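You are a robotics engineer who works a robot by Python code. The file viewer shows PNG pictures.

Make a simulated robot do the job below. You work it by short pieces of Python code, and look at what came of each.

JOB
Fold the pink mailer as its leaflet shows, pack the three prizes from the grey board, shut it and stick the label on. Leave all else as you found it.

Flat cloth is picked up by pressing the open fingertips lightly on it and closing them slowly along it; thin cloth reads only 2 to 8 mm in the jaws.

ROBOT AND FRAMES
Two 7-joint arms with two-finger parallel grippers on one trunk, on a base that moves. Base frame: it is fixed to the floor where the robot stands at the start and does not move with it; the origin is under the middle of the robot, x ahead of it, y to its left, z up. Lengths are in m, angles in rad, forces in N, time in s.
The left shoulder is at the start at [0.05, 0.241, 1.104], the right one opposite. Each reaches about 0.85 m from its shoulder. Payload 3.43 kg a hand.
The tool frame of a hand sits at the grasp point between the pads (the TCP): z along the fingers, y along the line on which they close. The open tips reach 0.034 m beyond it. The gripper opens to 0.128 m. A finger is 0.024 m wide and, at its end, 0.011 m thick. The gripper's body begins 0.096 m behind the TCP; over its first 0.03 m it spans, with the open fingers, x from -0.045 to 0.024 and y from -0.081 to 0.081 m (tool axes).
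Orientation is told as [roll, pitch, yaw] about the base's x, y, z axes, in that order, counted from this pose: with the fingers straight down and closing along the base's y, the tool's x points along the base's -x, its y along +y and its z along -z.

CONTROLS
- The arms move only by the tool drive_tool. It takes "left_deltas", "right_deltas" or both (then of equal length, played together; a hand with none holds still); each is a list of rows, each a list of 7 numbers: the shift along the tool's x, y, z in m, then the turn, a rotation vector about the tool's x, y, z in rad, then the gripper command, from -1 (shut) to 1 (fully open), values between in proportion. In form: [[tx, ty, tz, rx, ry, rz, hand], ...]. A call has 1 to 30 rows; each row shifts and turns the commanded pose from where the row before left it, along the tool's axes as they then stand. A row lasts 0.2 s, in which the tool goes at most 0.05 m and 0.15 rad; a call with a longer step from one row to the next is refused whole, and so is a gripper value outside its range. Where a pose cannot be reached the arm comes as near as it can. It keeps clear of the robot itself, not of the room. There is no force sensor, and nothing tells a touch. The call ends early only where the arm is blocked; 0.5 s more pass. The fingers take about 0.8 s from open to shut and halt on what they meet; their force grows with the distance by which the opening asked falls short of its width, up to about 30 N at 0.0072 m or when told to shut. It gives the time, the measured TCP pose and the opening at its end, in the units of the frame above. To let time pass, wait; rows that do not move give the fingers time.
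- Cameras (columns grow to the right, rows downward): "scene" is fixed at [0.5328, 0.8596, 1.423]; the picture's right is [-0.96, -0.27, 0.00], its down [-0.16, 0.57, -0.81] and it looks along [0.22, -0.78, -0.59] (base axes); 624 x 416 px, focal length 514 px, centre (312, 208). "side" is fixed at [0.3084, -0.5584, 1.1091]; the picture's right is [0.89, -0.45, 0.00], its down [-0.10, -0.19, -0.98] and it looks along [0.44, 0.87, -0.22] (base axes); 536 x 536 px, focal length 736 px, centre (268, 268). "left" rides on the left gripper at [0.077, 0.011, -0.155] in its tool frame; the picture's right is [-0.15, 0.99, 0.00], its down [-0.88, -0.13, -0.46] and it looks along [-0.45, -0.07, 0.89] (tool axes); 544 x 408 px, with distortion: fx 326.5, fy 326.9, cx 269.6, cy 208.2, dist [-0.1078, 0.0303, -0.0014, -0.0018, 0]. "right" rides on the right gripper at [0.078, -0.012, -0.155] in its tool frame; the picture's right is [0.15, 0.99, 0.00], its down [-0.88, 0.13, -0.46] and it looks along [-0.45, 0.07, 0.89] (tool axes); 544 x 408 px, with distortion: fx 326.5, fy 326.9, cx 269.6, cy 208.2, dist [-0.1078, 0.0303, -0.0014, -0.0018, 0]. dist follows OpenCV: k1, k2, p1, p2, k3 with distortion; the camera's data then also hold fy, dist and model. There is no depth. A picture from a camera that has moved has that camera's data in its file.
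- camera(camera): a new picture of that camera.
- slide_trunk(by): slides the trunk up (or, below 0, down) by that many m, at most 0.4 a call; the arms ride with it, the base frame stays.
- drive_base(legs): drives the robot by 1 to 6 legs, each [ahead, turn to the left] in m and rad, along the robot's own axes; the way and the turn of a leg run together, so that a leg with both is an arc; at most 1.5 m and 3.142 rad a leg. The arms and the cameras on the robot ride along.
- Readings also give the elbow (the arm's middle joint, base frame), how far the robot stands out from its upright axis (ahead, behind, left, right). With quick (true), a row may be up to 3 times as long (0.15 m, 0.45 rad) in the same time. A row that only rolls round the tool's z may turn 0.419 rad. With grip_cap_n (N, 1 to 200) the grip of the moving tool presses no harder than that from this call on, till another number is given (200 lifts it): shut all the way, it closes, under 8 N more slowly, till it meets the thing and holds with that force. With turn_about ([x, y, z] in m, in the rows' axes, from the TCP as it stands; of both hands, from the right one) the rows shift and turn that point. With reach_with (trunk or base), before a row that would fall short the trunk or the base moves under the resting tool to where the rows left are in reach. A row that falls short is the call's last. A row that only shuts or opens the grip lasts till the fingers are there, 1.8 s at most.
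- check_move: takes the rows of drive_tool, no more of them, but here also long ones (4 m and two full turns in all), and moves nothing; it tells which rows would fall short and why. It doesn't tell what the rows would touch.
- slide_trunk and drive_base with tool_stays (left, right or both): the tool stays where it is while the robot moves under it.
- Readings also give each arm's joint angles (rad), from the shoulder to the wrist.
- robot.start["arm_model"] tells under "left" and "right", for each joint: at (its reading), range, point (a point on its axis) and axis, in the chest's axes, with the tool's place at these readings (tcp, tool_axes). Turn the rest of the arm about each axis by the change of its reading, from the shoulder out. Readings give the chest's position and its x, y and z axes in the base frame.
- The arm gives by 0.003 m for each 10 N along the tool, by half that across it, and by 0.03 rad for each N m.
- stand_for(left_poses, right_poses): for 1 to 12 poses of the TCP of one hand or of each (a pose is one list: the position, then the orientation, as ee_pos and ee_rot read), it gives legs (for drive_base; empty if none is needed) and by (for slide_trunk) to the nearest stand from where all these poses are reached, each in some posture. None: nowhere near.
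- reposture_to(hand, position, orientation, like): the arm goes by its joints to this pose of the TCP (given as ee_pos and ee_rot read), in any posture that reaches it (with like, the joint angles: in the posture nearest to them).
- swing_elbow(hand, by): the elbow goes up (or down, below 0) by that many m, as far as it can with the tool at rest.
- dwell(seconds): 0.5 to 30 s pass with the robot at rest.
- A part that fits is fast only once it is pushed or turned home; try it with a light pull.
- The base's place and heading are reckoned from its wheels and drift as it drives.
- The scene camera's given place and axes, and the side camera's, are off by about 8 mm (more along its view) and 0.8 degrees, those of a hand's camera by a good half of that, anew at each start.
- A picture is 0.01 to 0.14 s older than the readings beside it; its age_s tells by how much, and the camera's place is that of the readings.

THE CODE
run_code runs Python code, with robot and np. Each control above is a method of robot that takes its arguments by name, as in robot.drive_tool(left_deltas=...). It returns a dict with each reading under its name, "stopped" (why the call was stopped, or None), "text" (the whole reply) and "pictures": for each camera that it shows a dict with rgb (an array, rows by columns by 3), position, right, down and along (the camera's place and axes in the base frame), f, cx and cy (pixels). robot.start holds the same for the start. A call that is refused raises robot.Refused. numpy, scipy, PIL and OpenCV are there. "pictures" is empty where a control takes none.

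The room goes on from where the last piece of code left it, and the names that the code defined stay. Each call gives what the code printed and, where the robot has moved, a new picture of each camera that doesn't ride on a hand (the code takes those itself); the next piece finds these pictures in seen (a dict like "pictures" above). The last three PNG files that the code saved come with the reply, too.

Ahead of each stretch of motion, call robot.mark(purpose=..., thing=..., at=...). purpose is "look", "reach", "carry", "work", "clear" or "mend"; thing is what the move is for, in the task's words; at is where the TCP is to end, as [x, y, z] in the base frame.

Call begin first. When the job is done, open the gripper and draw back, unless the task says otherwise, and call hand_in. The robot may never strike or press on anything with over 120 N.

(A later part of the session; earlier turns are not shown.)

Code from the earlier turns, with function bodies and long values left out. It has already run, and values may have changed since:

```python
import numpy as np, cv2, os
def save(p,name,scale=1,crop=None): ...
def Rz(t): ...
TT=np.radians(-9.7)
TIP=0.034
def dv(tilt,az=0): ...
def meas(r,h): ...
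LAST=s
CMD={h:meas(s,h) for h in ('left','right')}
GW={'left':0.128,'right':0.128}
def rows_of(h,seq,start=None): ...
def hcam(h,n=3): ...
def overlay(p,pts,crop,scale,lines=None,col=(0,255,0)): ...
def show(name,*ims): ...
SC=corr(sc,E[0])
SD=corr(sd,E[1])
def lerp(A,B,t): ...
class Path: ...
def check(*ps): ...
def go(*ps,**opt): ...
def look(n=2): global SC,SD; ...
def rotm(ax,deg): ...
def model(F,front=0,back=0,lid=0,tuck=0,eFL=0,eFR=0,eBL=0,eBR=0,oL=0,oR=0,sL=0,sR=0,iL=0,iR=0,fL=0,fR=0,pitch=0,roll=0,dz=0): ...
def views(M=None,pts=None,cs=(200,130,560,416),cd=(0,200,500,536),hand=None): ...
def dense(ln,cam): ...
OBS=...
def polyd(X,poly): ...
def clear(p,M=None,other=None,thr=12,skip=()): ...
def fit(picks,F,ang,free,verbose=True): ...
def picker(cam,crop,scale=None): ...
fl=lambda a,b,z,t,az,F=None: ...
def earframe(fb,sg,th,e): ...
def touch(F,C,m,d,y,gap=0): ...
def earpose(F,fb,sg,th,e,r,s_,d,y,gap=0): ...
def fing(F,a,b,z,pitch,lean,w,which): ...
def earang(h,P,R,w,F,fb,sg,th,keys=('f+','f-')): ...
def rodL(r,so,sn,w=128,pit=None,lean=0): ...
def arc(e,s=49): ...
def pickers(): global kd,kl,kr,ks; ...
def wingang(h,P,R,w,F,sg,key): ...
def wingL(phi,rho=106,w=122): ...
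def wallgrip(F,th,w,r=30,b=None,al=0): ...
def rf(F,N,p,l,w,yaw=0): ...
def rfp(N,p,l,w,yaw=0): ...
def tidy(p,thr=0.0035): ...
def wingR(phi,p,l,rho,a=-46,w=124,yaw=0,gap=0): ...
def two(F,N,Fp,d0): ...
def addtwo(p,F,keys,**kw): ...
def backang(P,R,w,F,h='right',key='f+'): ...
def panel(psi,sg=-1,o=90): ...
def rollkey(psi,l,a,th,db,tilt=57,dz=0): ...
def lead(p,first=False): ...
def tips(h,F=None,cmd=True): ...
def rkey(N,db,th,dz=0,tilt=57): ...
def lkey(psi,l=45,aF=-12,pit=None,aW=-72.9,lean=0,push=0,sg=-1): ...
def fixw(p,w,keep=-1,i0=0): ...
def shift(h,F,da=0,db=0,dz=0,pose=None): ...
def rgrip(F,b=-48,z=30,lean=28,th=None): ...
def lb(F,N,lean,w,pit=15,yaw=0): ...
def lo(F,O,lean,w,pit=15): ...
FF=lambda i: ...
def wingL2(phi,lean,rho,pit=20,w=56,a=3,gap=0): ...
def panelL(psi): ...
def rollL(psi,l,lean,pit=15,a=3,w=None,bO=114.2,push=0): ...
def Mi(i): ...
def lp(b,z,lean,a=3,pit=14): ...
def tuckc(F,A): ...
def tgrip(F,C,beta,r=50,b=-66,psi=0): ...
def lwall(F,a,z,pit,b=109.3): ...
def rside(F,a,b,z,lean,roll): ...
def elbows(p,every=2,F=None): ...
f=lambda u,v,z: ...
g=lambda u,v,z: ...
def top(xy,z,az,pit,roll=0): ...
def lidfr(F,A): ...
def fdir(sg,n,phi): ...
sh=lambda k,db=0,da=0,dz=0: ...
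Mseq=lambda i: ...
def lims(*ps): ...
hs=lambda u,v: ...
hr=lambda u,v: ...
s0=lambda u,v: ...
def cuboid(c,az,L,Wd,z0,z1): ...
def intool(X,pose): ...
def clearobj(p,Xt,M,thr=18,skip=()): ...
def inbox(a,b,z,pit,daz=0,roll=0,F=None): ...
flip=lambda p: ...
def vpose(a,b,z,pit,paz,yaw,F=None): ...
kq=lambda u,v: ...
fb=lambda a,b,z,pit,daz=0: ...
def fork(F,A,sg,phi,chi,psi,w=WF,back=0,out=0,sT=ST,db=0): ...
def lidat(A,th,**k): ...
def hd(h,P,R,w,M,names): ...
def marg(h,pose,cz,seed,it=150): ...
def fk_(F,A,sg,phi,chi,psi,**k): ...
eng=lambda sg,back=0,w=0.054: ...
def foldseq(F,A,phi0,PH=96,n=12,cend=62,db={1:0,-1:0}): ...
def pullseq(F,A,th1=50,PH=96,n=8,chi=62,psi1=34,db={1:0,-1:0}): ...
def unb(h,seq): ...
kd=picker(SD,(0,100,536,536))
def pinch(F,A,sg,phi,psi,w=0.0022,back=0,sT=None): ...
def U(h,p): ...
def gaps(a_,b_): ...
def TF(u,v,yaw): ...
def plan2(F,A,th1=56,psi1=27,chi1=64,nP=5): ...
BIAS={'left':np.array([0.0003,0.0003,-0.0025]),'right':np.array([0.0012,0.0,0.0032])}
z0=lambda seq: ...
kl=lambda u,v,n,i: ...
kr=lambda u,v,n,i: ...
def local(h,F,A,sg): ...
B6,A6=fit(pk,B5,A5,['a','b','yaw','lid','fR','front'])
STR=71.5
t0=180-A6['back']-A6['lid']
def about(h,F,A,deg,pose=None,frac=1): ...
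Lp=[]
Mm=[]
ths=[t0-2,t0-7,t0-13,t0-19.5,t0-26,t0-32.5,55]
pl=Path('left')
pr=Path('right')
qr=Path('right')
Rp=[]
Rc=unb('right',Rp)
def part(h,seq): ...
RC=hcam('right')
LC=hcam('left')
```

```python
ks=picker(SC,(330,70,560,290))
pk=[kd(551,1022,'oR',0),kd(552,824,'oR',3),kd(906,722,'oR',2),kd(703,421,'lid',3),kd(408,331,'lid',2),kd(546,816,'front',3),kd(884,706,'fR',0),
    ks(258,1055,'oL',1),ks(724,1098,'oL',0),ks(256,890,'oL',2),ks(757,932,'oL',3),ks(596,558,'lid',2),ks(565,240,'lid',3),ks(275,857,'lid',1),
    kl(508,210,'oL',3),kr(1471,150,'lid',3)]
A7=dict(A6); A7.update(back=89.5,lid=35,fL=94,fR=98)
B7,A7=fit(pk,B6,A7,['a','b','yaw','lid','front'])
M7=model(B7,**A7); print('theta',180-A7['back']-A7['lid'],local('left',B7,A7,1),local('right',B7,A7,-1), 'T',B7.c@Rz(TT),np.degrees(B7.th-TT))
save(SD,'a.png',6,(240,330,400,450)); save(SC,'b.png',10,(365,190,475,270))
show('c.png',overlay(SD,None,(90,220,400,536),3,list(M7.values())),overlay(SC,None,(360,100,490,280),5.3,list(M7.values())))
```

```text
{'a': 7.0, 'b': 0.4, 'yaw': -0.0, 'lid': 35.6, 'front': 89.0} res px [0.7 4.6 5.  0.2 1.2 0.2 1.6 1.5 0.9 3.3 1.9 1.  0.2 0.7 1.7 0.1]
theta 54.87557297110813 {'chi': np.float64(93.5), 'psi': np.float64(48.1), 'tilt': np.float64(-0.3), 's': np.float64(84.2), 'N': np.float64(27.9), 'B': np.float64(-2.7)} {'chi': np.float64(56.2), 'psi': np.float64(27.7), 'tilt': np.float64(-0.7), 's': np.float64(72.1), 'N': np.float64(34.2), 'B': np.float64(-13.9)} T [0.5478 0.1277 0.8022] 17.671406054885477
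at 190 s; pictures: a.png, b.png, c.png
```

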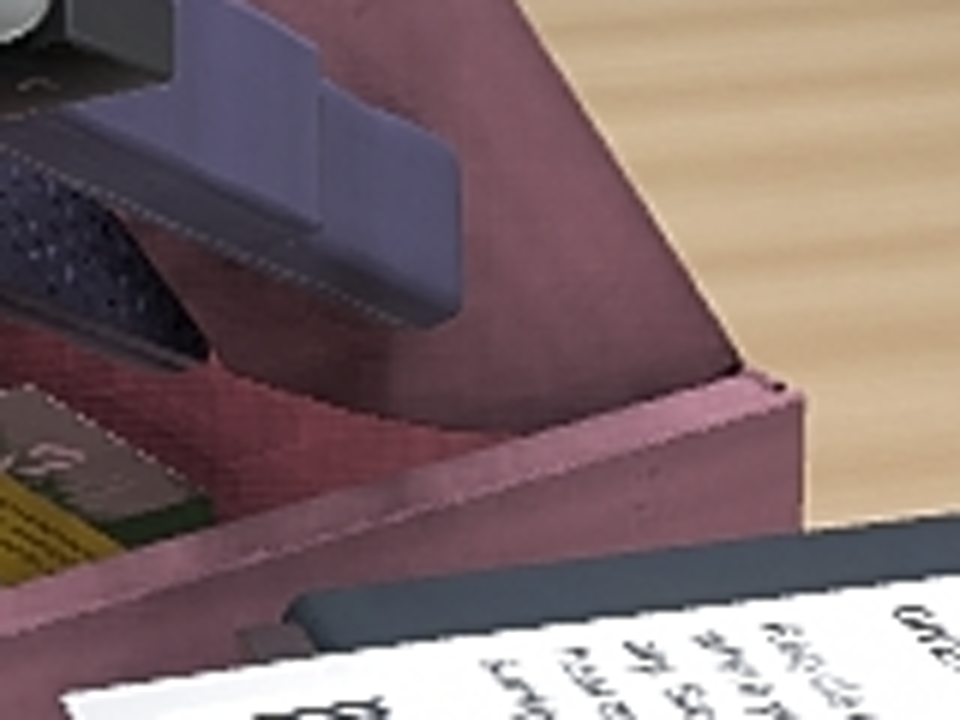

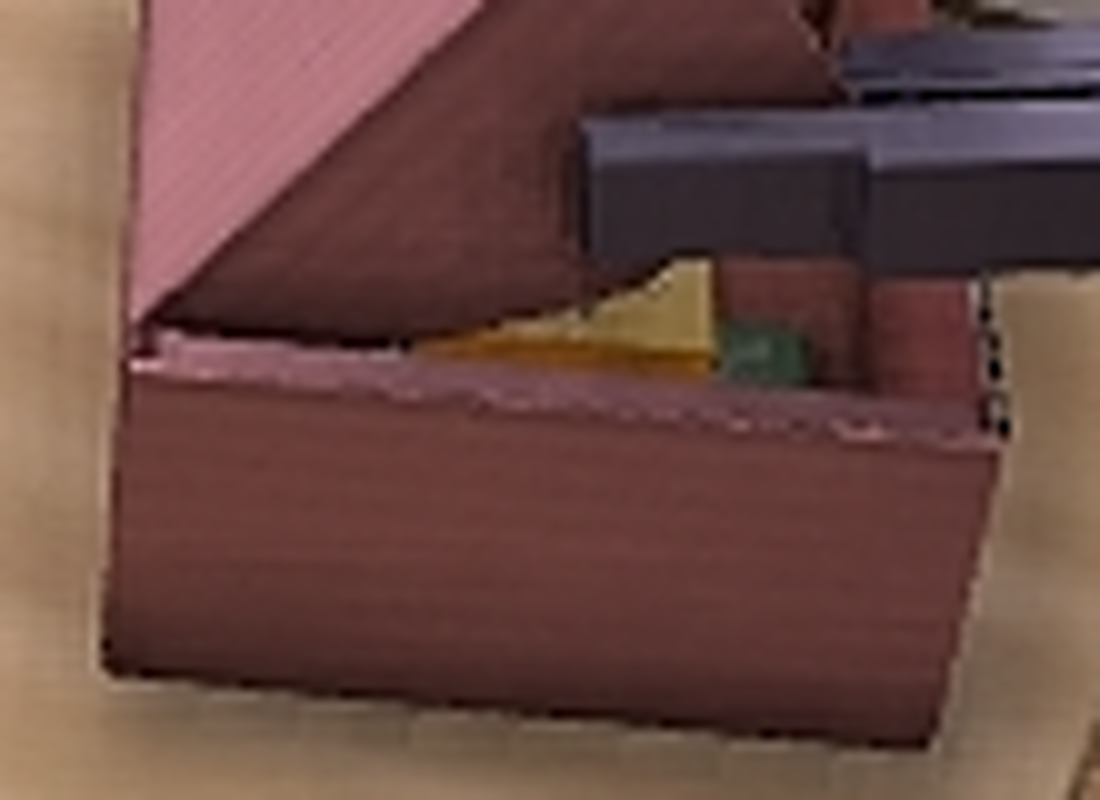

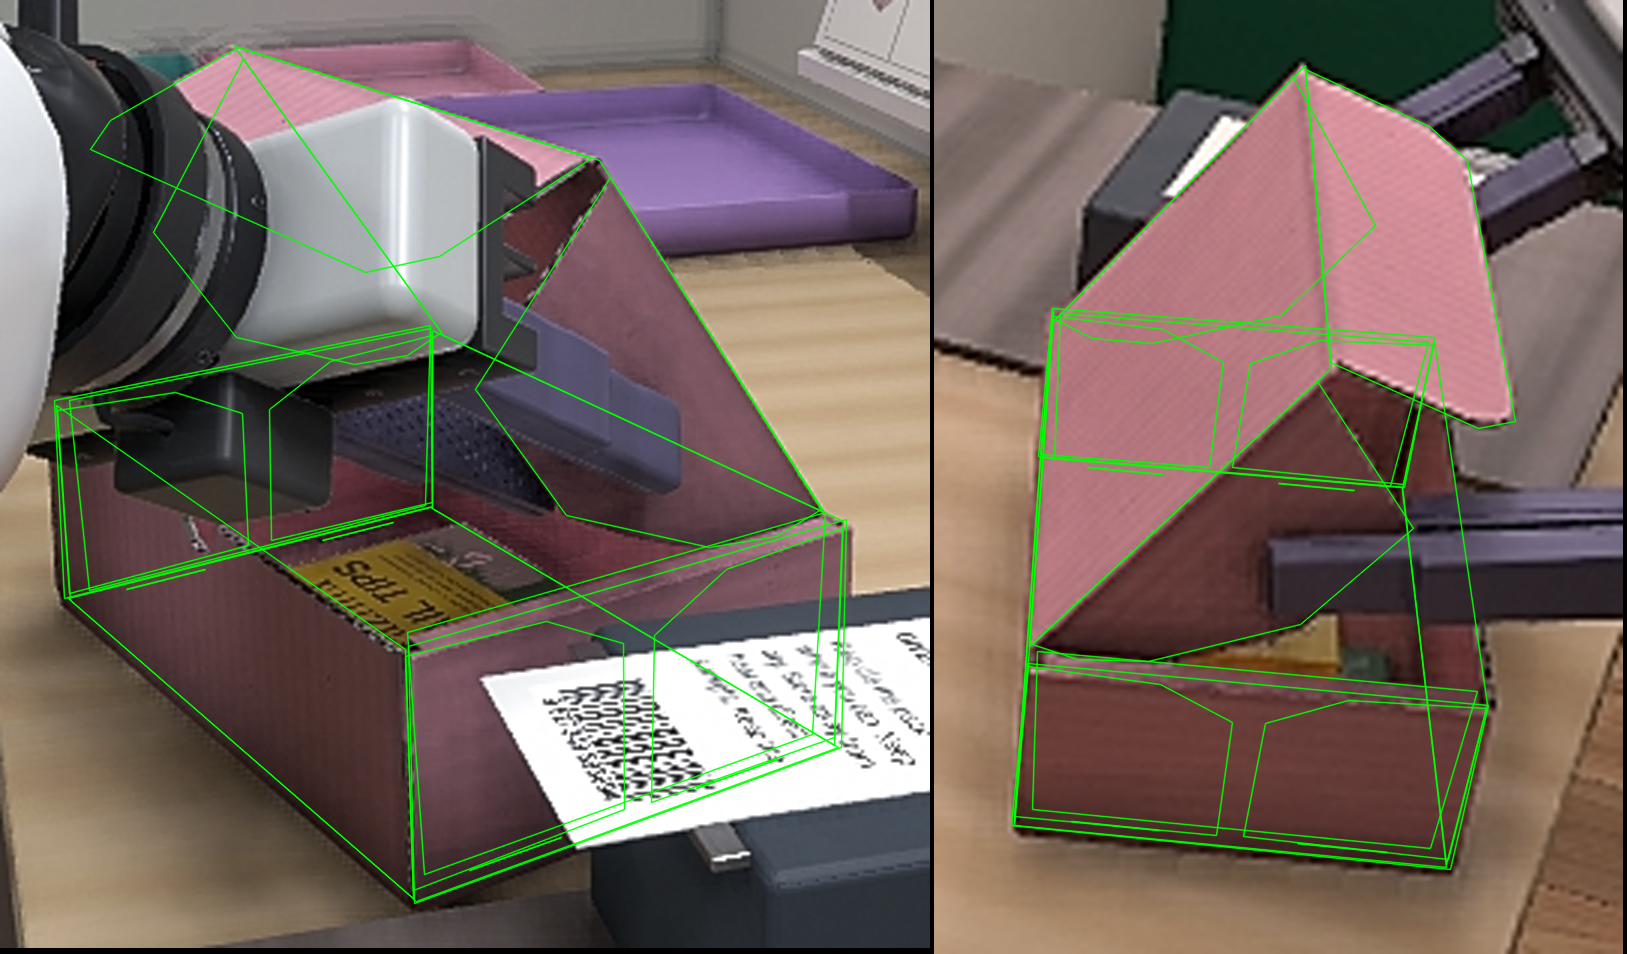

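```python
for h in ('left','right'): BIAS[h]=meas(LAST,h)[0]-CMD[h][0]
t7=180-A7['back']-A7['lid']; DL=60.5-26.5; STR=72.1
print(np.round(B7.inv(fork(B7,A7,-1,97.5,56.2,27.7,w=0.028,sT=STR)[0])-B7.inv(meas(LAST,'right')[0]),1))
for th1,chi1,psi1 in [(48,56,22),(48,48,22),(48,44,20),(48,48,24),(45,46,19),(50,50,24)]:
    Lq=[];Rq=[]
    for t in (0.5,1):
        th=t7+(th1-t7)*t; Ai=lidat(A7,th)
        Lq.append((*about('left',B7,A7,t7-th),0.0)); Rq.append((*fork(B7,Ai,-1,97.5,56.2+(chi1-56.2)*t,27.7+(psi1-27.7)*t,w=0.028,sT=STR),0.028))
    Mx=model(B7,**Ai)
    print(th1,chi1,psi1,hd('right',*Rq[-1],Mx,['tuck','oR','iR','front','lid']),hd('left',*Lq[-1],Mx,['oL','iL','front']),gaps(Lq,Rq),robot.check_move(left_deltas=rows_of('left',Lq),right_deltas=rows_of('right',unb('right',Rq)))['text'][:170])
```

```text
[ 0.1 -0.2  0.1]
48 56 22 {'tuck': 10, 'oR': 15, 'iR': 15, 'front': 24, 'lid': 21} {'oL': 18, 'iL': 17, 'front': 19} [57, 55] every row is in reach
48 48 22 {'tuck': 14, 'oR': 16, 'iR': 11, 'front': 22, 'lid': 20} {'oL': 18, 'iL': 17, 'front': 19} [63, 66] every row is in reach
48 44 20 {'tuck': 13, 'oR': 14, 'iR': 9, 'front': 23, 'lid': 20} {'oL': 18, 'iL': 17, 'front': 19} [65, 69] every row is in reach
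48 48 24 {'tuck': 17, 'oR': 16, 'iR': 11, 'front': 21, 'lid': 20} {'oL': 18, 'iL': 17, 'front': 19} [64, 69] every row is in reach
45 46 19 {'tuck': 11, 'oR': 14, 'iR': 8, 'front': 17, 'lid': 20} {'oL': 11, 'iL': 10, 'front': 12} [63, 65] every row is in reach
50 50 24 {'tuck': 16, 'oR': 18, 'iR': 14, 'front': 26, 'lid': 21} {'oL': 21, 'iL': 20, 'front': 24} [63, 65] every row is in reach
at 190 s; pictures: scene, side
```

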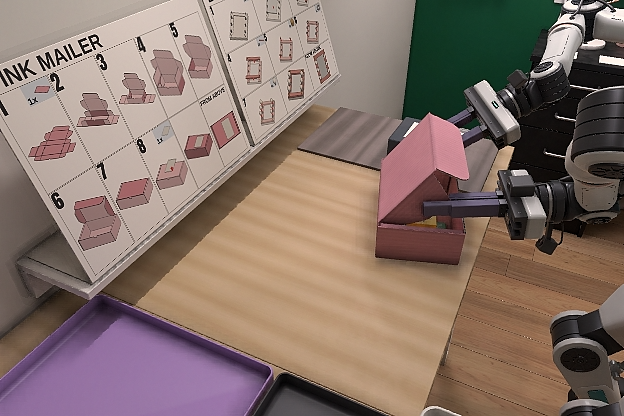

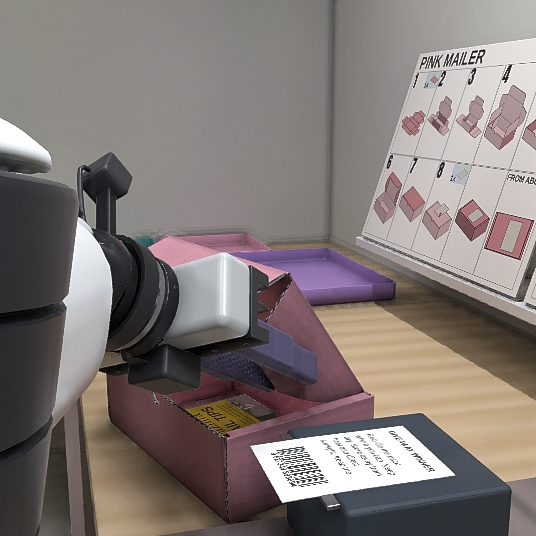

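```python
TH1=48; Lq=[];Rq=[]
for t in (0.5,1):
    th=t7+(TH1-t7)*t; Ai=lidat(A7,th)
    Lq.append((*about('left',B7,A7,t7-th),0.0)); Rq.append((*fork(B7,Ai,-1,97.5,56.2+(52-56.2)*t,27.7+(23-27.7)*t,w=0.028,sT=STR),0.028))
A8=lidat(A7,TH1,fR=87); M8=model(B7,**A8)
def press(F,A,s,b,gap=0,pit=15):
    Hh,sv,n=lidfr(F,A); c=Hh+s*sv-n*(1.1+gap)+np.array([0,b,0.])
    d=dv(pit,0); xt=np.array([np.cos(np.radians(pit)),0,np.sin(np.radians(pit))])
    return F.tip(*(c+12*xt),d,np.cross(d,xt))
def off(pose,F,da=0,db=0,dz=0,back=0): return (pose[0]+F.R@np.array([da,db,dz])/1000-pose[1][:,2]*back/1000,pose[1])
r0=Rq[-1][:2]; pT=press(B7,A8,60,-22,1.5)
def at(F,a,b,z,R): return (F.p(a,b,z)-TIP*R[:,2],R)
Rm=lambda t:lerp(r0,pT,t)[1]
p_=Path('right'); p_.cur=Rq[-1]
p_.to(off(r0,B7,db=-4.5),n=1).to(off(r0,B7,db=-8.5),n=1)
p_.thru([off(r0,B7,db=-2,dz=1,back=62),at(B7,-42,-160,150,Rm(0.25)),at(B7,22,-130,190,Rm(0.7)),at(B7,58,-30,160,Rm(1)),off(pT,B7,da=6,dz=6)],ws=[0.028,0.022,0.0,0.0,0.0],step=0.03,rot=0.12).to(pT,n=1); tidy(p_)
lh=part('left',Lq[-1:]); print(len(p_),[round(s[2]*1000) for s in p_.seq]); clear(p_,M8,lh,thr=18)
full=part('right',unb('right',Rq+p_.seq)); check(part('left',Lq),full); elbows(full,3,B7)
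```

```text
16 [28, 28, 28, 28, 28, 21, 17, 12, 7, 0, 0, 0, 0, 0, 0, 0]
   right ('f+', 'oR') [(0, 16)]
   right ('f+', 'fR') [(0, 0), (1, 4), (2, 7), (3, 18)]
   right ('f-', 'tuck') [(0, 16), (2, 16), (3, 13), (4, 14)]
   right ('f-', 'oR') [(0, 15), (1, 11)]
   right ('f-', 'iR') [(0, 9), (1, 6), (2, 16)]
   right ('f-', 'fR') [(0, 7), (1, 4), (2, 6), (3, 9)]
   right ('f-', 'eFR') [(1, 16)]
   right ('f+', 'lid') [(14, 10), (15, 1)]
   right ('f-', 'lid') [(14, 10), (15, 1)]
left 2 rows; model: worst margin 0.00 err 0.0000 end q [ 1.73  0.08 -2.5   2.08  0.21 -2.01  2.61]
right 18 rows; model: worst margin 0.00 err 0.0000 end q [ 1.72  0.02 -1.57  1.   -1.64  1.48  0.84]
every row is in reach
0 [ -4. -93.  90.] w 28 [ 1.41  0.78 -1.68  2.14 -2.82  0.97  0.92] elbow [ 0.28 -0.45  1.07] cam 0.12 e 0.000
3 [  -6. -102.   86.] w 28 [ 1.27  0.81 -1.55  2.16 -2.85  0.99  0.79] elbow [ 0.27 -0.45  1.04] cam 0.13 e 0.000
6 [ -50. -136.  133.] w 28 [ 1.37  0.93 -1.42  2.33 -2.53  1.17  0.75] elbow [ 0.25 -0.48  1.07] cam 0.11 e 0.000
9 [ -14. -144.  165.] w 12 [ 1.59  0.73 -1.37  2.   -2.08  1.38  0.76] elbow [ 0.29 -0.43  1.11] cam 0.13 e 0.000
12 [  29. -101.  177.] w 0 [ 1.74  0.38 -1.43  1.47 -1.8   1.51  0.79] elbow [ 0.34 -0.34  1.16] cam 0.23 e 0.000
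15 [ 54. -29. 147.] w 0 [ 1.75  0.01 -1.52  0.93 -1.65  1.53  0.77] elbow [ 0.35 -0.22  1.16] cam 0.34 e 0.000
17 [ 45. -20. 114.] w 0 [ 1.72  0.02 -1.57  1.   -1.64  1.48  0.84] elbow [ 0.36 -0.23  1.15] cam 0.34 e 0.000
at 190 s; pictures: scene, side
```

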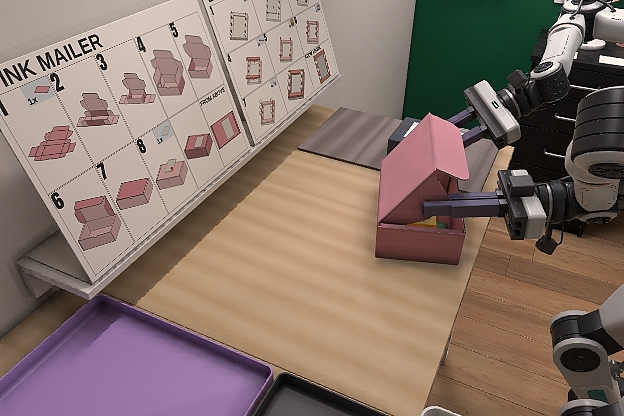

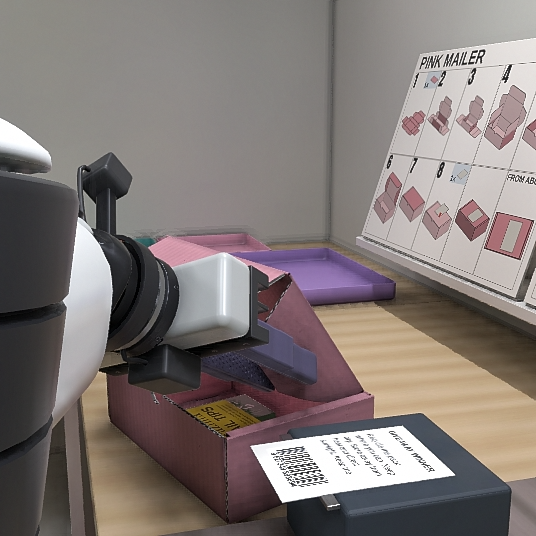

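```python
e1=off(r0,B7,db=-4.5); e2=off(r0,B7,db=-8,dz=2)
Rs=unb('right',Rq+[(*e1,0.028),(*e2,0.028)])
robot.mark(purpose='work',thing='lid of the pink mailer',at=[float(x) for x in Lq[-1][0]])
r=go(part('left',Lq),part('right',Rs))
look(); RC=hcam('right'); LC=hcam('left')
save(SD,'a.png',5,(220,290,400,450)); show('b.png',overlay(SC,None,(360,100,490,280),5.3),overlay(SC,None,(360,100,490,280),5.3,list(M8.values())))
show('c.png',overlay(RC,None,(150,50,450,350),3),overlay(RC,None,(150,50,450,350),3,dense(list(M8.values()),RC)))
```

```text
left t 191.3 err mm [ 1.5  1.9 -1.6] rot [ 0.009 -0.014  0.002] open 0.0026 q [ 1.71  0.09 -2.49  2.07  0.18 -2.02  2.59]
right t 191.3 err mm [1.3 0.  3.5] rot [-0.    -0.017 -0.003] open 0.0277 q [ 1.03  0.79 -1.28  2.16 -2.85  1.04  0.6 ]
chest [0.0004, 0.0001, 1.1031]
at 191 s; pictures: scene, side, a.png, b.png, c.png
```

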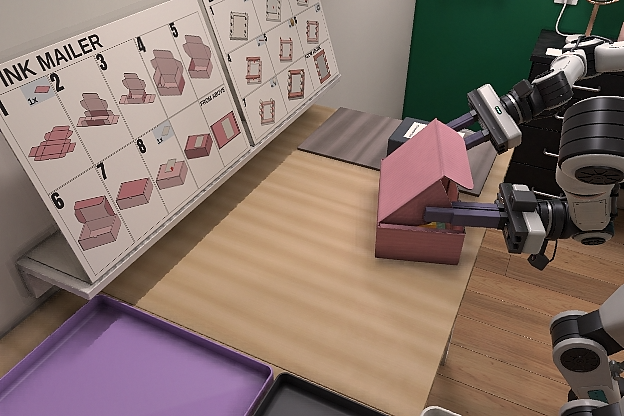

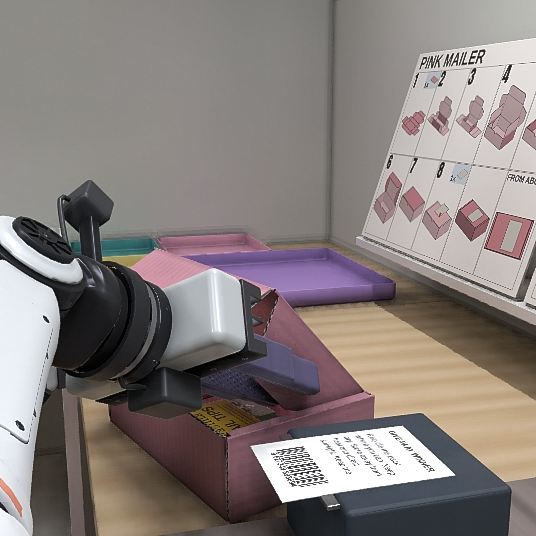

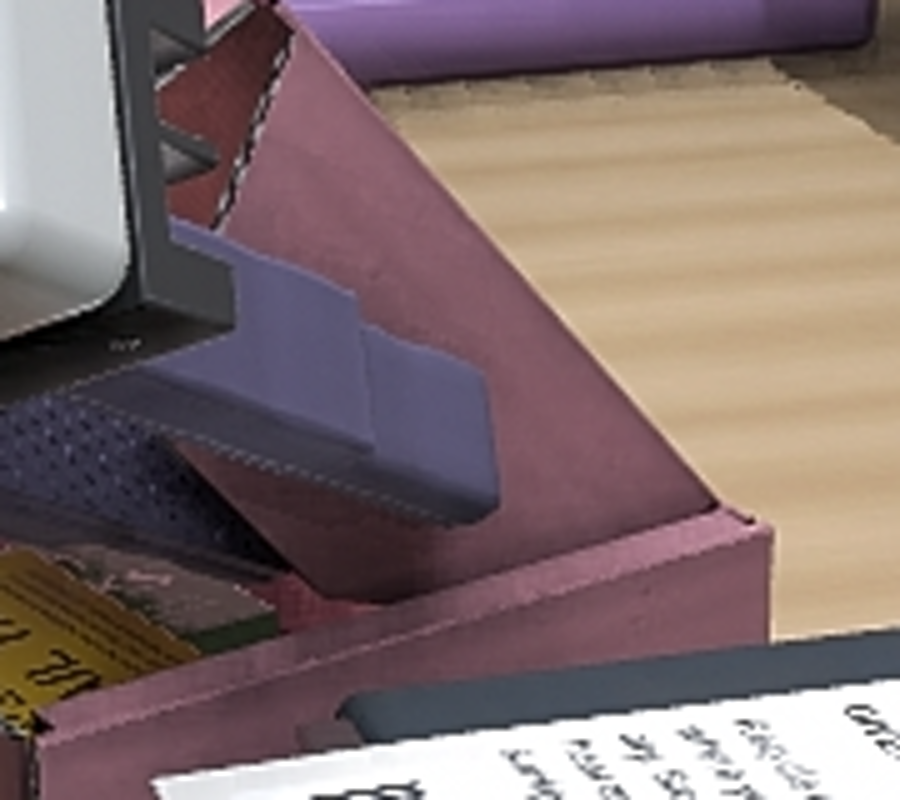

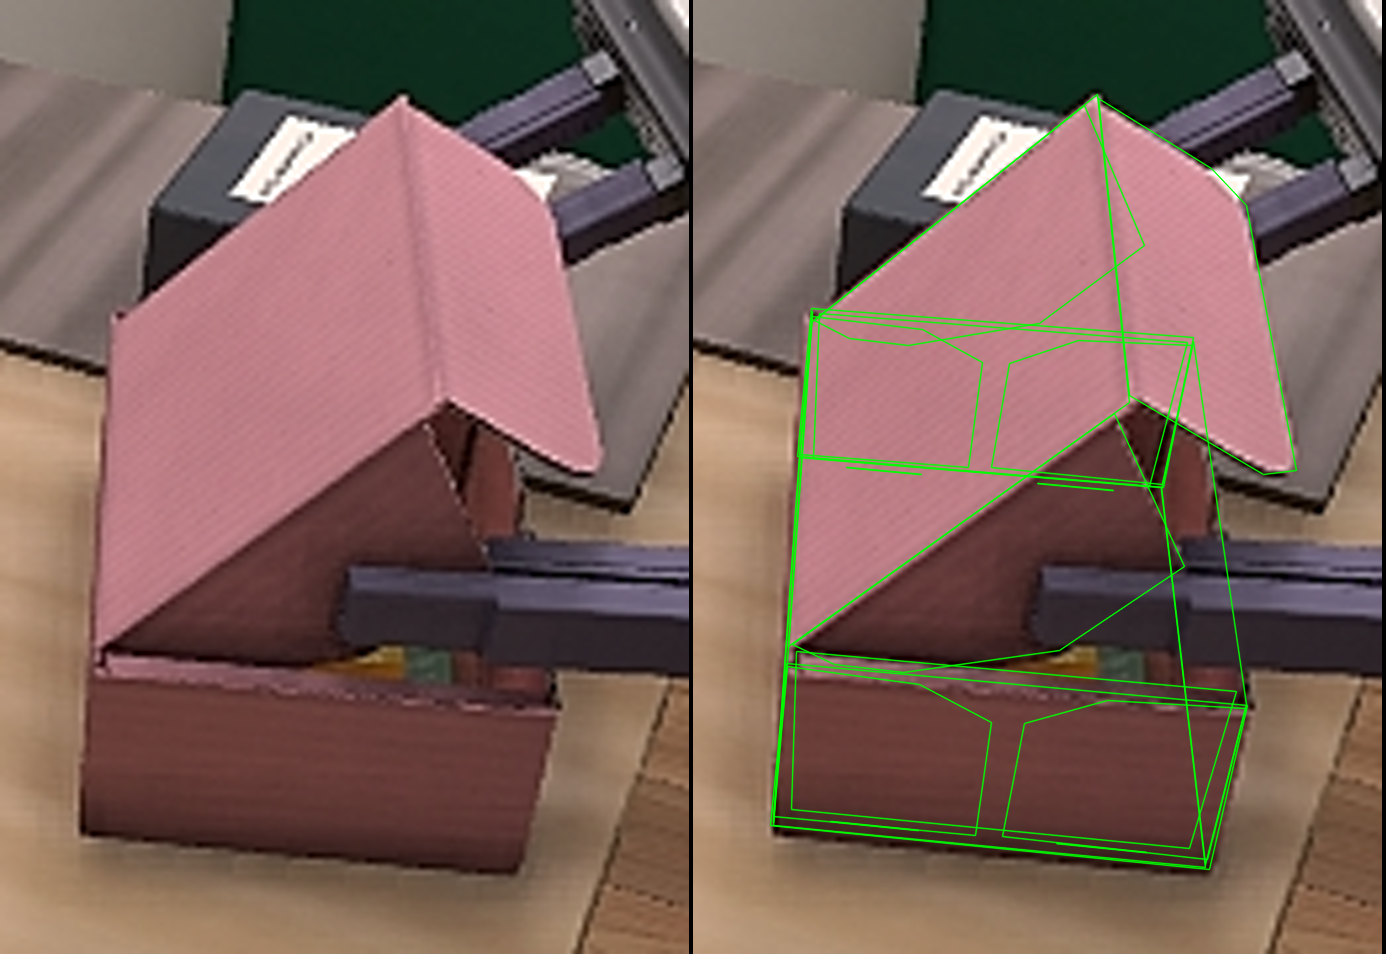

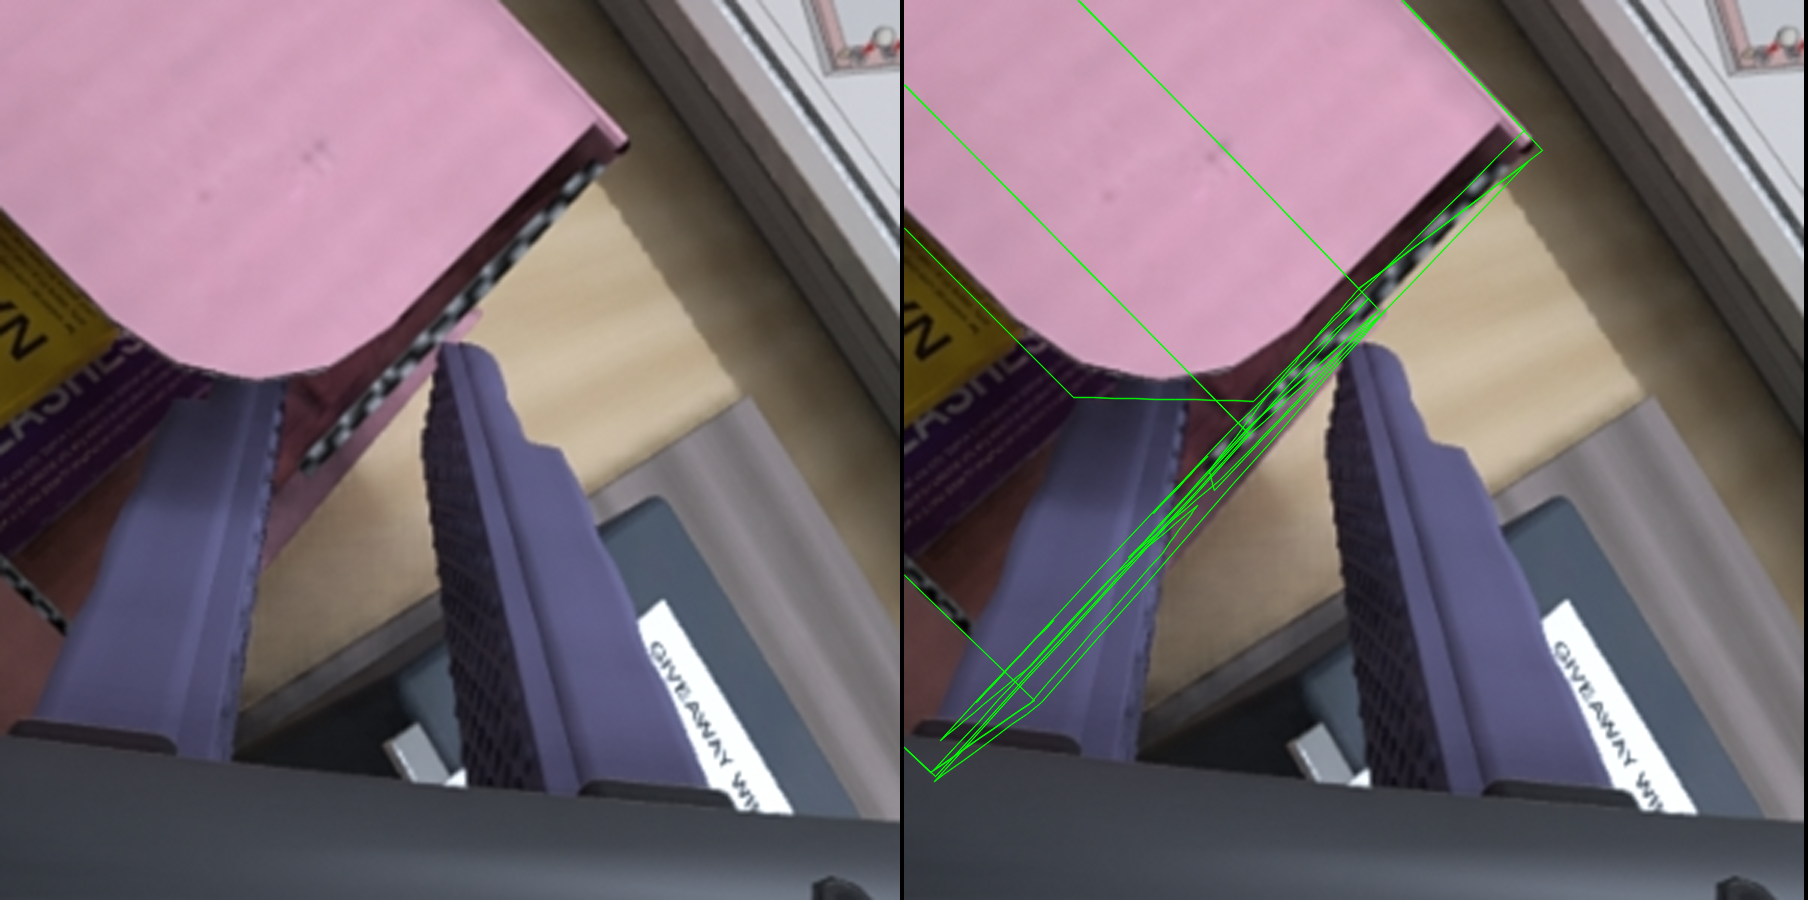

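```python
BIAS['right']=np.array([0.0012,-0.0008,0.0034])
pT=press(B7,A8,60,-22,2.0)
p_=Path('right'); p_.cur=(*e2,0.028)
p_.thru([off(r0,B7,db=-3,dz=2,back=62),at(B7,-44,-162,148,Rm(0.22)),at(B7,20,-132,190,Rm(0.7)),at(B7,56,-30,160,Rm(1)),off(pT,B7,da=6,dz=6)],ws=[0.028,0.022,0.0,0.0,0.0],step=0.03,rot=0.12).to(pT,n=1); tidy(p_)
print(len(p_),[round(s[2]*1000) for s in p_.seq]); clear(p_,M8,None,thr=18)
pr=part('right',unb('right',p_.seq)); check(pr); elbows(pr,3,B7); lims(pr)
```

```text
14 [28, 28, 24, 21, 16, 11, 7, 0, 0, 0, 0, 0, 0, 0]
   right ('f+', 'fR') [(0, 7)]
   right ('f-', 'tuck') [(0, 15), (1, 13)]
   right ('f-', 'iR') [(0, 17)]
   right ('f-', 'fR') [(0, 5), (1, 10)]
   right ('f+', 'lid') [(12, 10), (13, 2)]
   right ('f-', 'lid') [(12, 10), (13, 2)]
right 14 rows; model: worst margin 0.05 err 0.0000 end q [ 1.69  0.02 -1.51  1.   -1.7   1.51  0.84]
every row is in reach
0 [ -31. -108.  101.] w 28 [ 1.03  0.84 -1.26  2.27 -2.81  1.1   0.6 ] elbow [ 0.24 -0.46  1.  ] cam 0.16 e 0.000
3 [ -41. -151.  145.] w 21 [ 1.24  0.87 -1.15  2.25 -2.38  1.33  0.63] elbow [ 0.26 -0.47  1.04] cam 0.13 e 0.000
6 [  -0. -138.  173.] w 7 [ 1.52  0.6  -1.21  1.85 -2.05  1.54  0.72] elbow [ 0.32 -0.4   1.1 ] cam 0.16 e 0.000
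9 [ 37. -79. 171.] w 0 [ 1.69  0.25 -1.36  1.3  -1.82  1.6   0.79] elbow [ 0.35 -0.3   1.14] cam 0.27 e 0.000
12 [ 51. -21. 120.] w 0 [ 1.69  0.   -1.48  0.95 -1.72  1.53  0.81] elbow [ 0.36 -0.22  1.14] cam 0.34 e 0.000
13 [ 45. -21. 114.] w 0 [ 1.69  0.02 -1.51  1.   -1.7   1.51  0.84] elbow [ 0.36 -0.23  1.14] cam 0.34 e 0.000
right 14 max step 0.0291 rot 0.1157
at 191 s; pictures: scene, side
```

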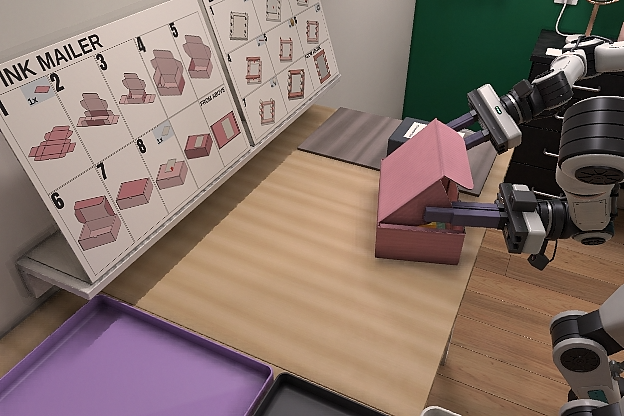

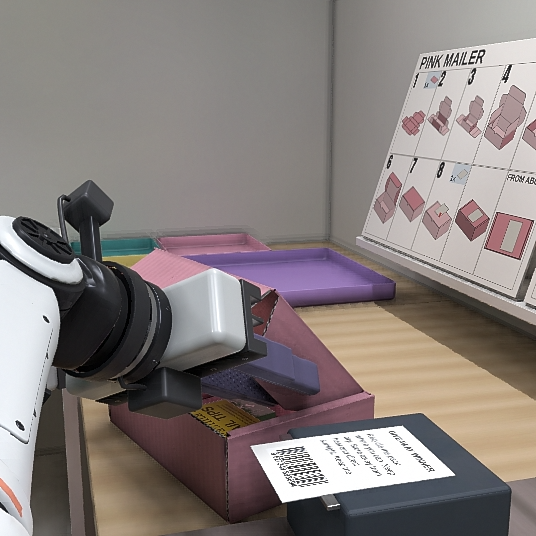

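```python
p_=Path('right'); p_.cur=(*e2,0.028)
p_.to(off(r0,B7,db=-2,dz=1,back=24),n=1).to(off(r0,B7,db=1,dz=-1,back=52),n=1)
p_.thru([off(r0,B7,db=-14,dz=-2,back=74),at(B7,-46,-164,148,Rm(0.22)),at(B7,20,-132,190,Rm(0.7)),at(B7,56,-30,160,Rm(1)),off(pT,B7,da=6,dz=6)],ws=[0.028,0.022,0.0,0.0,0.0],step=0.03,rot=0.12).to(pT,n=1); tidy(p_)
def densep(p,start,k=3):
    out=[];A=start
    for s in p.seq:
        out+=[(*lerp(A,s,(j+1)/k),A[2]+(s[2]-A[2])*(j+1)/k) for j in range(k)]; A=s
    return part(p.h,out)
dp=densep(p_,(*e2,0.028)); print([min(hd('right',*s,M8,['fR','tuck','iR','lid']).values()) for s in dp.seq])
pr=part('right',unb('right',p_.seq)); lims(pr)
t_=robot.check_move(right_deltas=rows_of('right',pr.seq))['text']; print(t_)
assert 'every row' in t_ and min(min(hd('right',*s,M8,['fR','tuck']).values()) for s in dp.seq[1:])>=5
robot.mark(purpose='reach',thing='lid of the pink mailer',at=[float(x) for x in pr.cur[0]])
r=go(pr)
look(); RC=hcam('right'); LC=hcam('left')
views(M8,cs=(330,70,560,290),cd=(0,100,536,536),hand=[LC,RC])
```

```text
[3, 3, 3, 4, 5, 6, 12, 17, 21, 20, 21, 25, 27, 30, 32, 32, 31, 31, 29, 27, 27, 27, 27, 26, 24, 23, 24, 24, 25, 29, 30, 32, 33, 34, 34, 34, 33, 31, 29, 23, 17, 10, 8, 5, 2]
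right 15 max step 0.0289 rot 0.1157
every row is in reach
Traceback (most recent call last):
  File "code169", line 12, in <module>
    assert 'every row' in t_ and min(min(hd('right',*s,M8,['fR','tuck']).values()) for s in dp.seq[1:])>=5
           ^^^^^^^^^^^^^^^^^^^^^^^^^^^^^^^^^^^^^^^^^^^^^^^^^^^^^^^^^^^^^^^^^^^^^^^^^^^^^^^^^^^^^^^^^^^^^^^
AssertionError
at 191 s; pictures: scene, side
```

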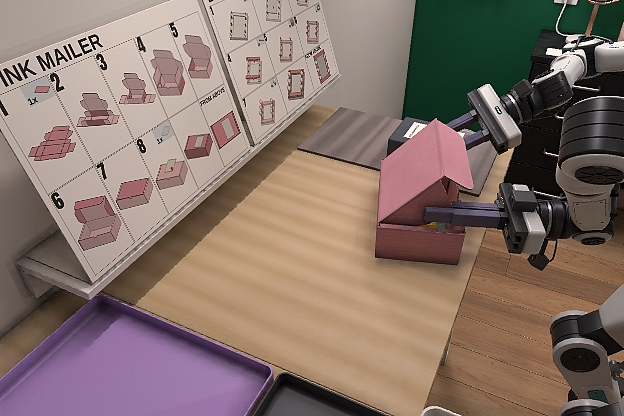

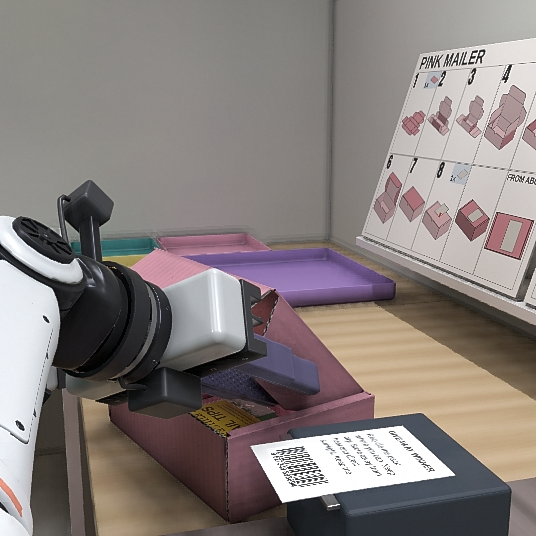

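```python
robot.mark(purpose='reach',thing='lid of the pink mailer',at=[float(x) for x in pr.cur[0]])
r=go(pr)
look(); RC=hcam('right'); LC=hcam('left')
views(M8,cs=(330,70,560,290),cd=(0,100,536,536),hand=[LC,RC])
```

```text
left t 194.9 err mm [ 1.4  1.7 -1.6] rot [ 0.008 -0.013  0.005] open 0.0026 q [ 1.71  0.09 -2.49  2.08  0.18 -2.02  2.59]
right t 194.9 err mm [ 1.8 -1.9  3.7] rot [-0.002 -0.016 -0.006] open 0.0 q [ 1.52 -0.01 -1.18  1.01 -2.03  1.69  0.8 ]
chest [0.0, -0.0002, 1.1024]
at 195 s; pictures: scene, side, a.png, b.png, c.png
```

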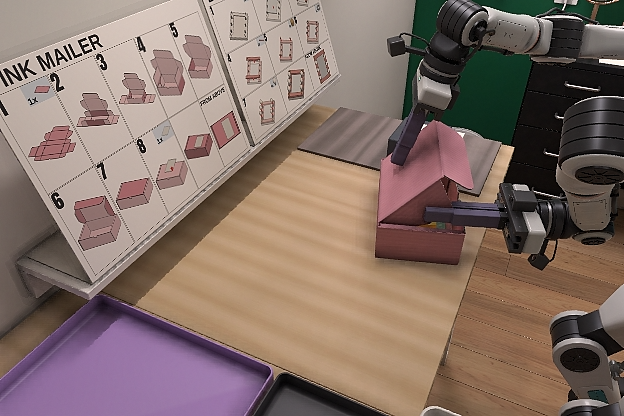

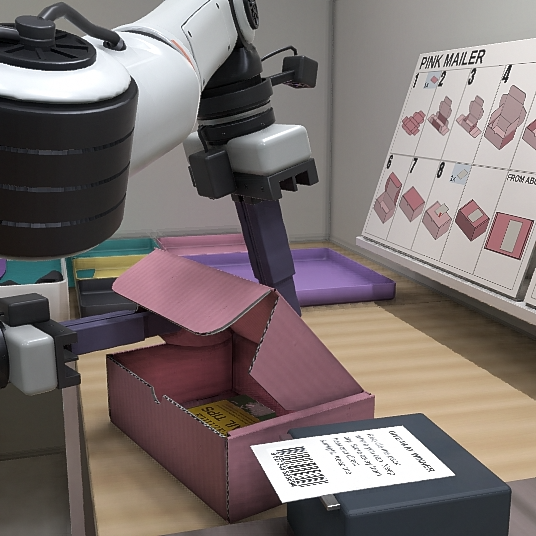

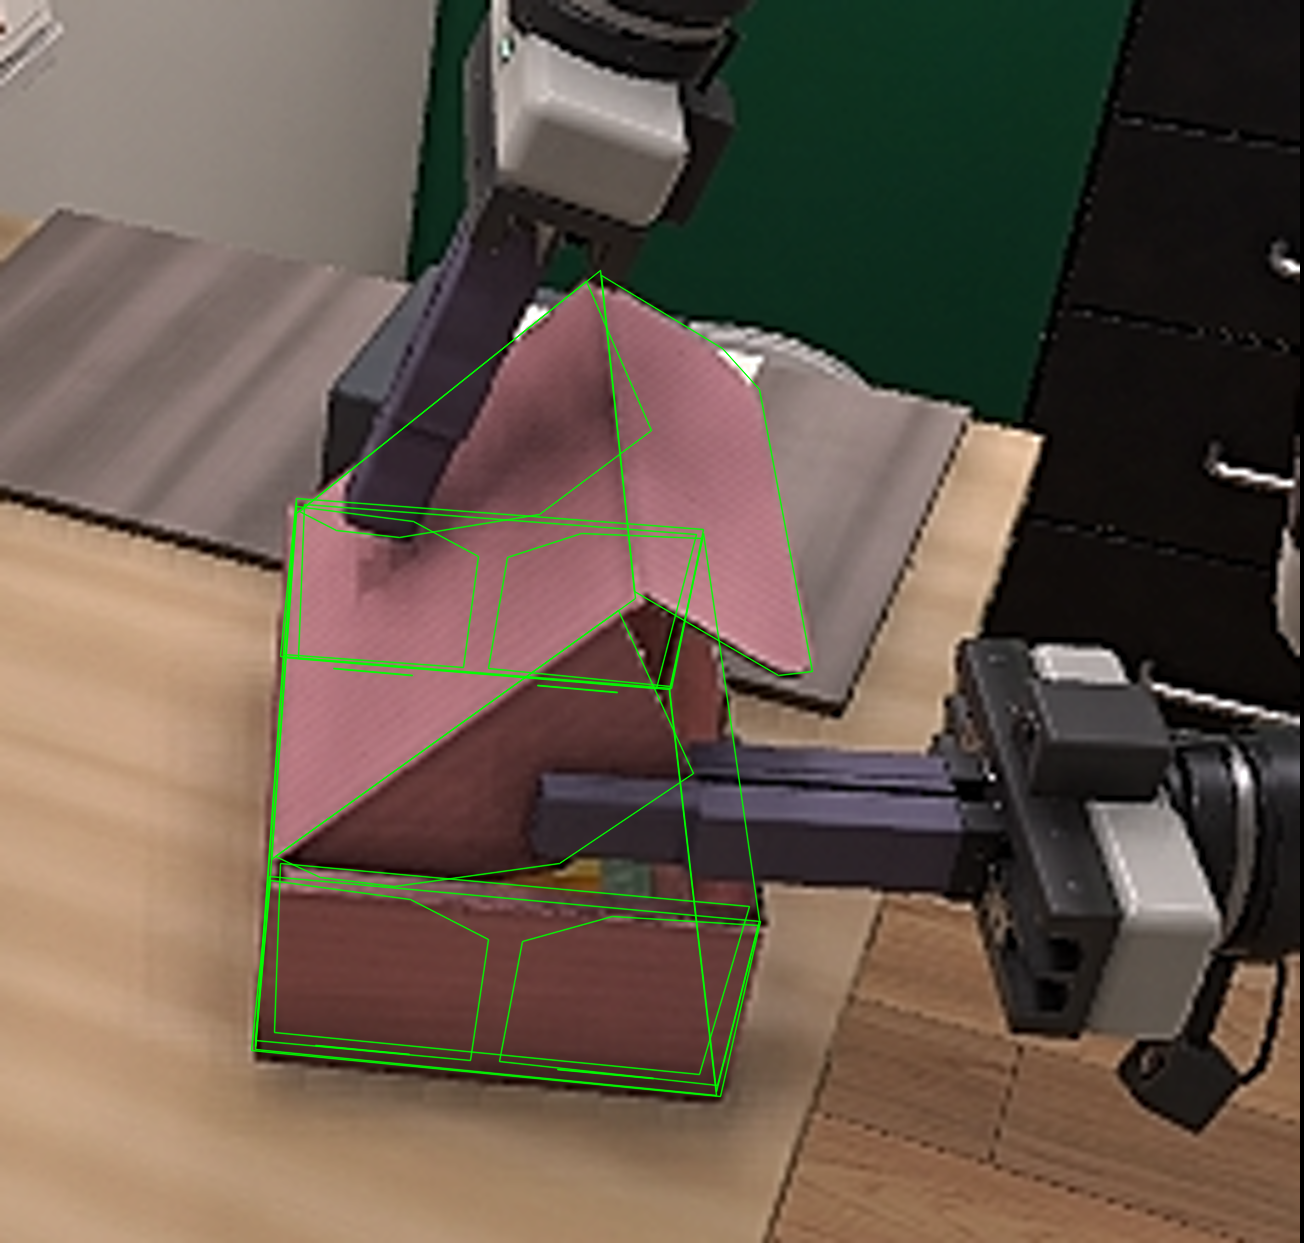

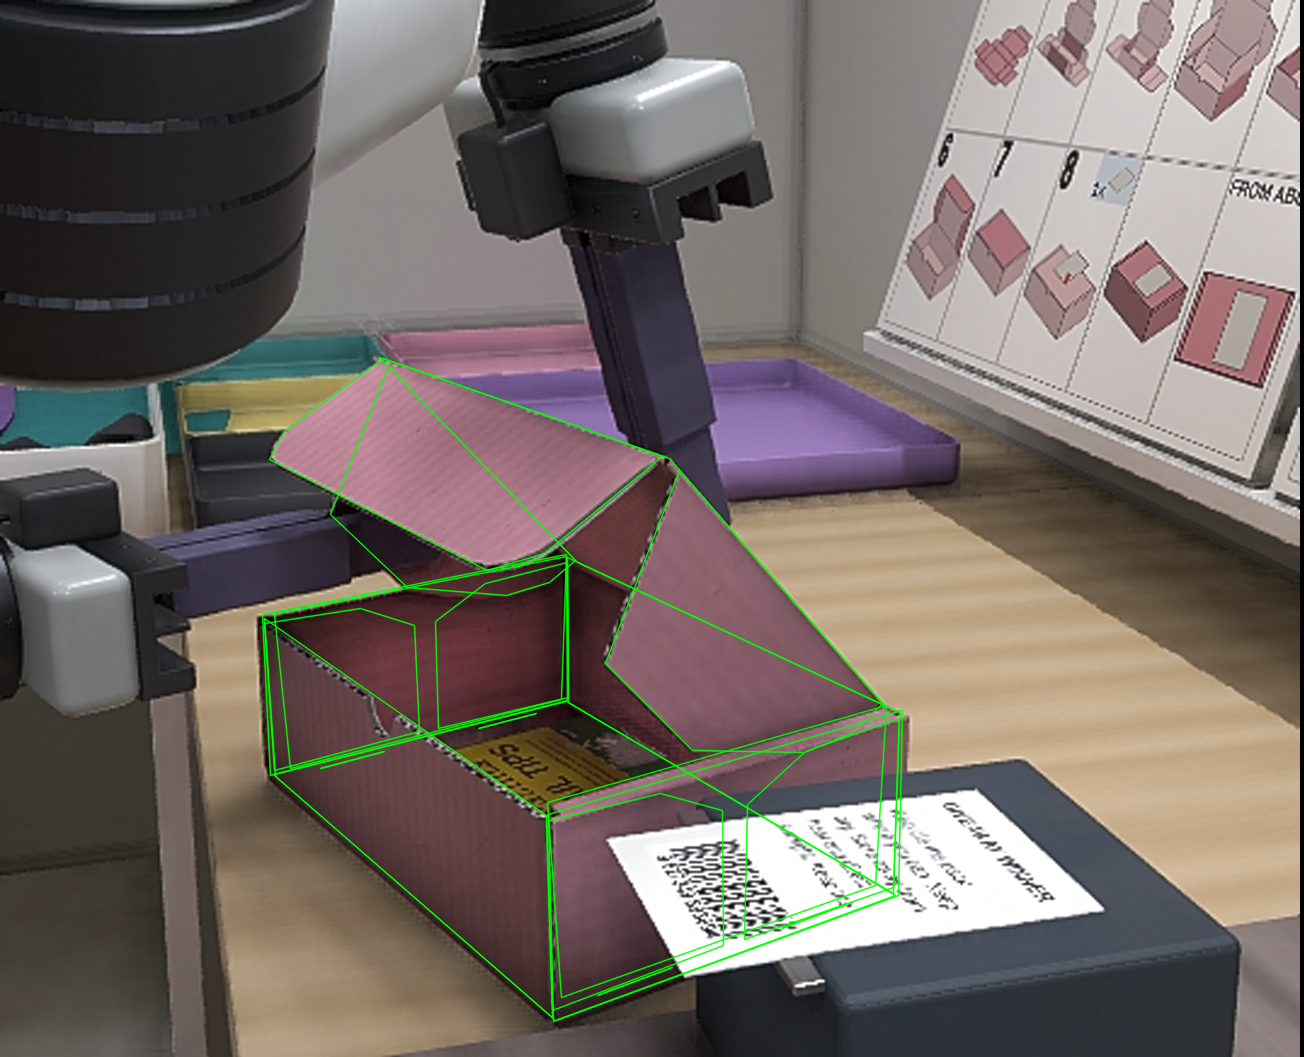

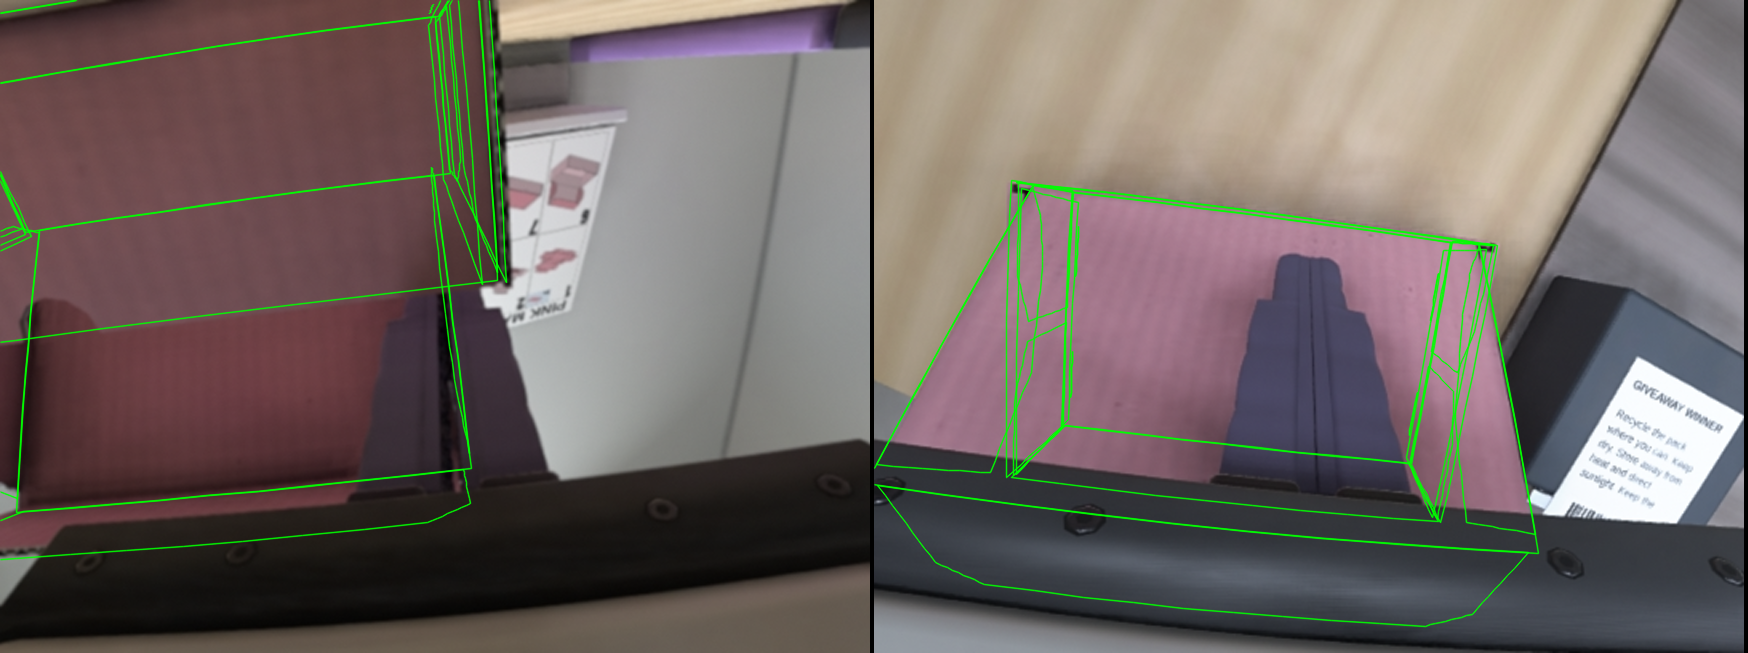

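```python
print(A8); print(BIAS); print(GW); print(OBS.keys() if hasattr(OBS,'keys') else OBS)
look()
LC=hcam('left');RC=hcam('right')
views(M8,hand=[LC,RC])
```

```text
{'front': np.float64(89.03970202856617), 'back': 89.5, 'fR': 87, 'eBR': 90, 'eFR': 90, 'eBL': 90, 'lid': 42.5, 'eFL': 90, 'oL': 90, 'oR': np.float64(90.75501982936777), 'iR': 90, 'sR': 90, 'roll': 0, 'dz': 0, 'sL': 90, 'iL': 90, 'fL': 94, 'tuck': 77}
{'left': array([ 0.0002,  0.0012, -0.0009]), 'right': array([ 0.0012, -0.0008,  0.0034])}
{'left': 0.0, 'right': np.float64(0.0)}
dict_keys(['table', 'board', 'disp', 'shelf', 'table2', 'bin', 'trays', 'label'])
at 195 s; pictures: a.png, b.png, c.png
```

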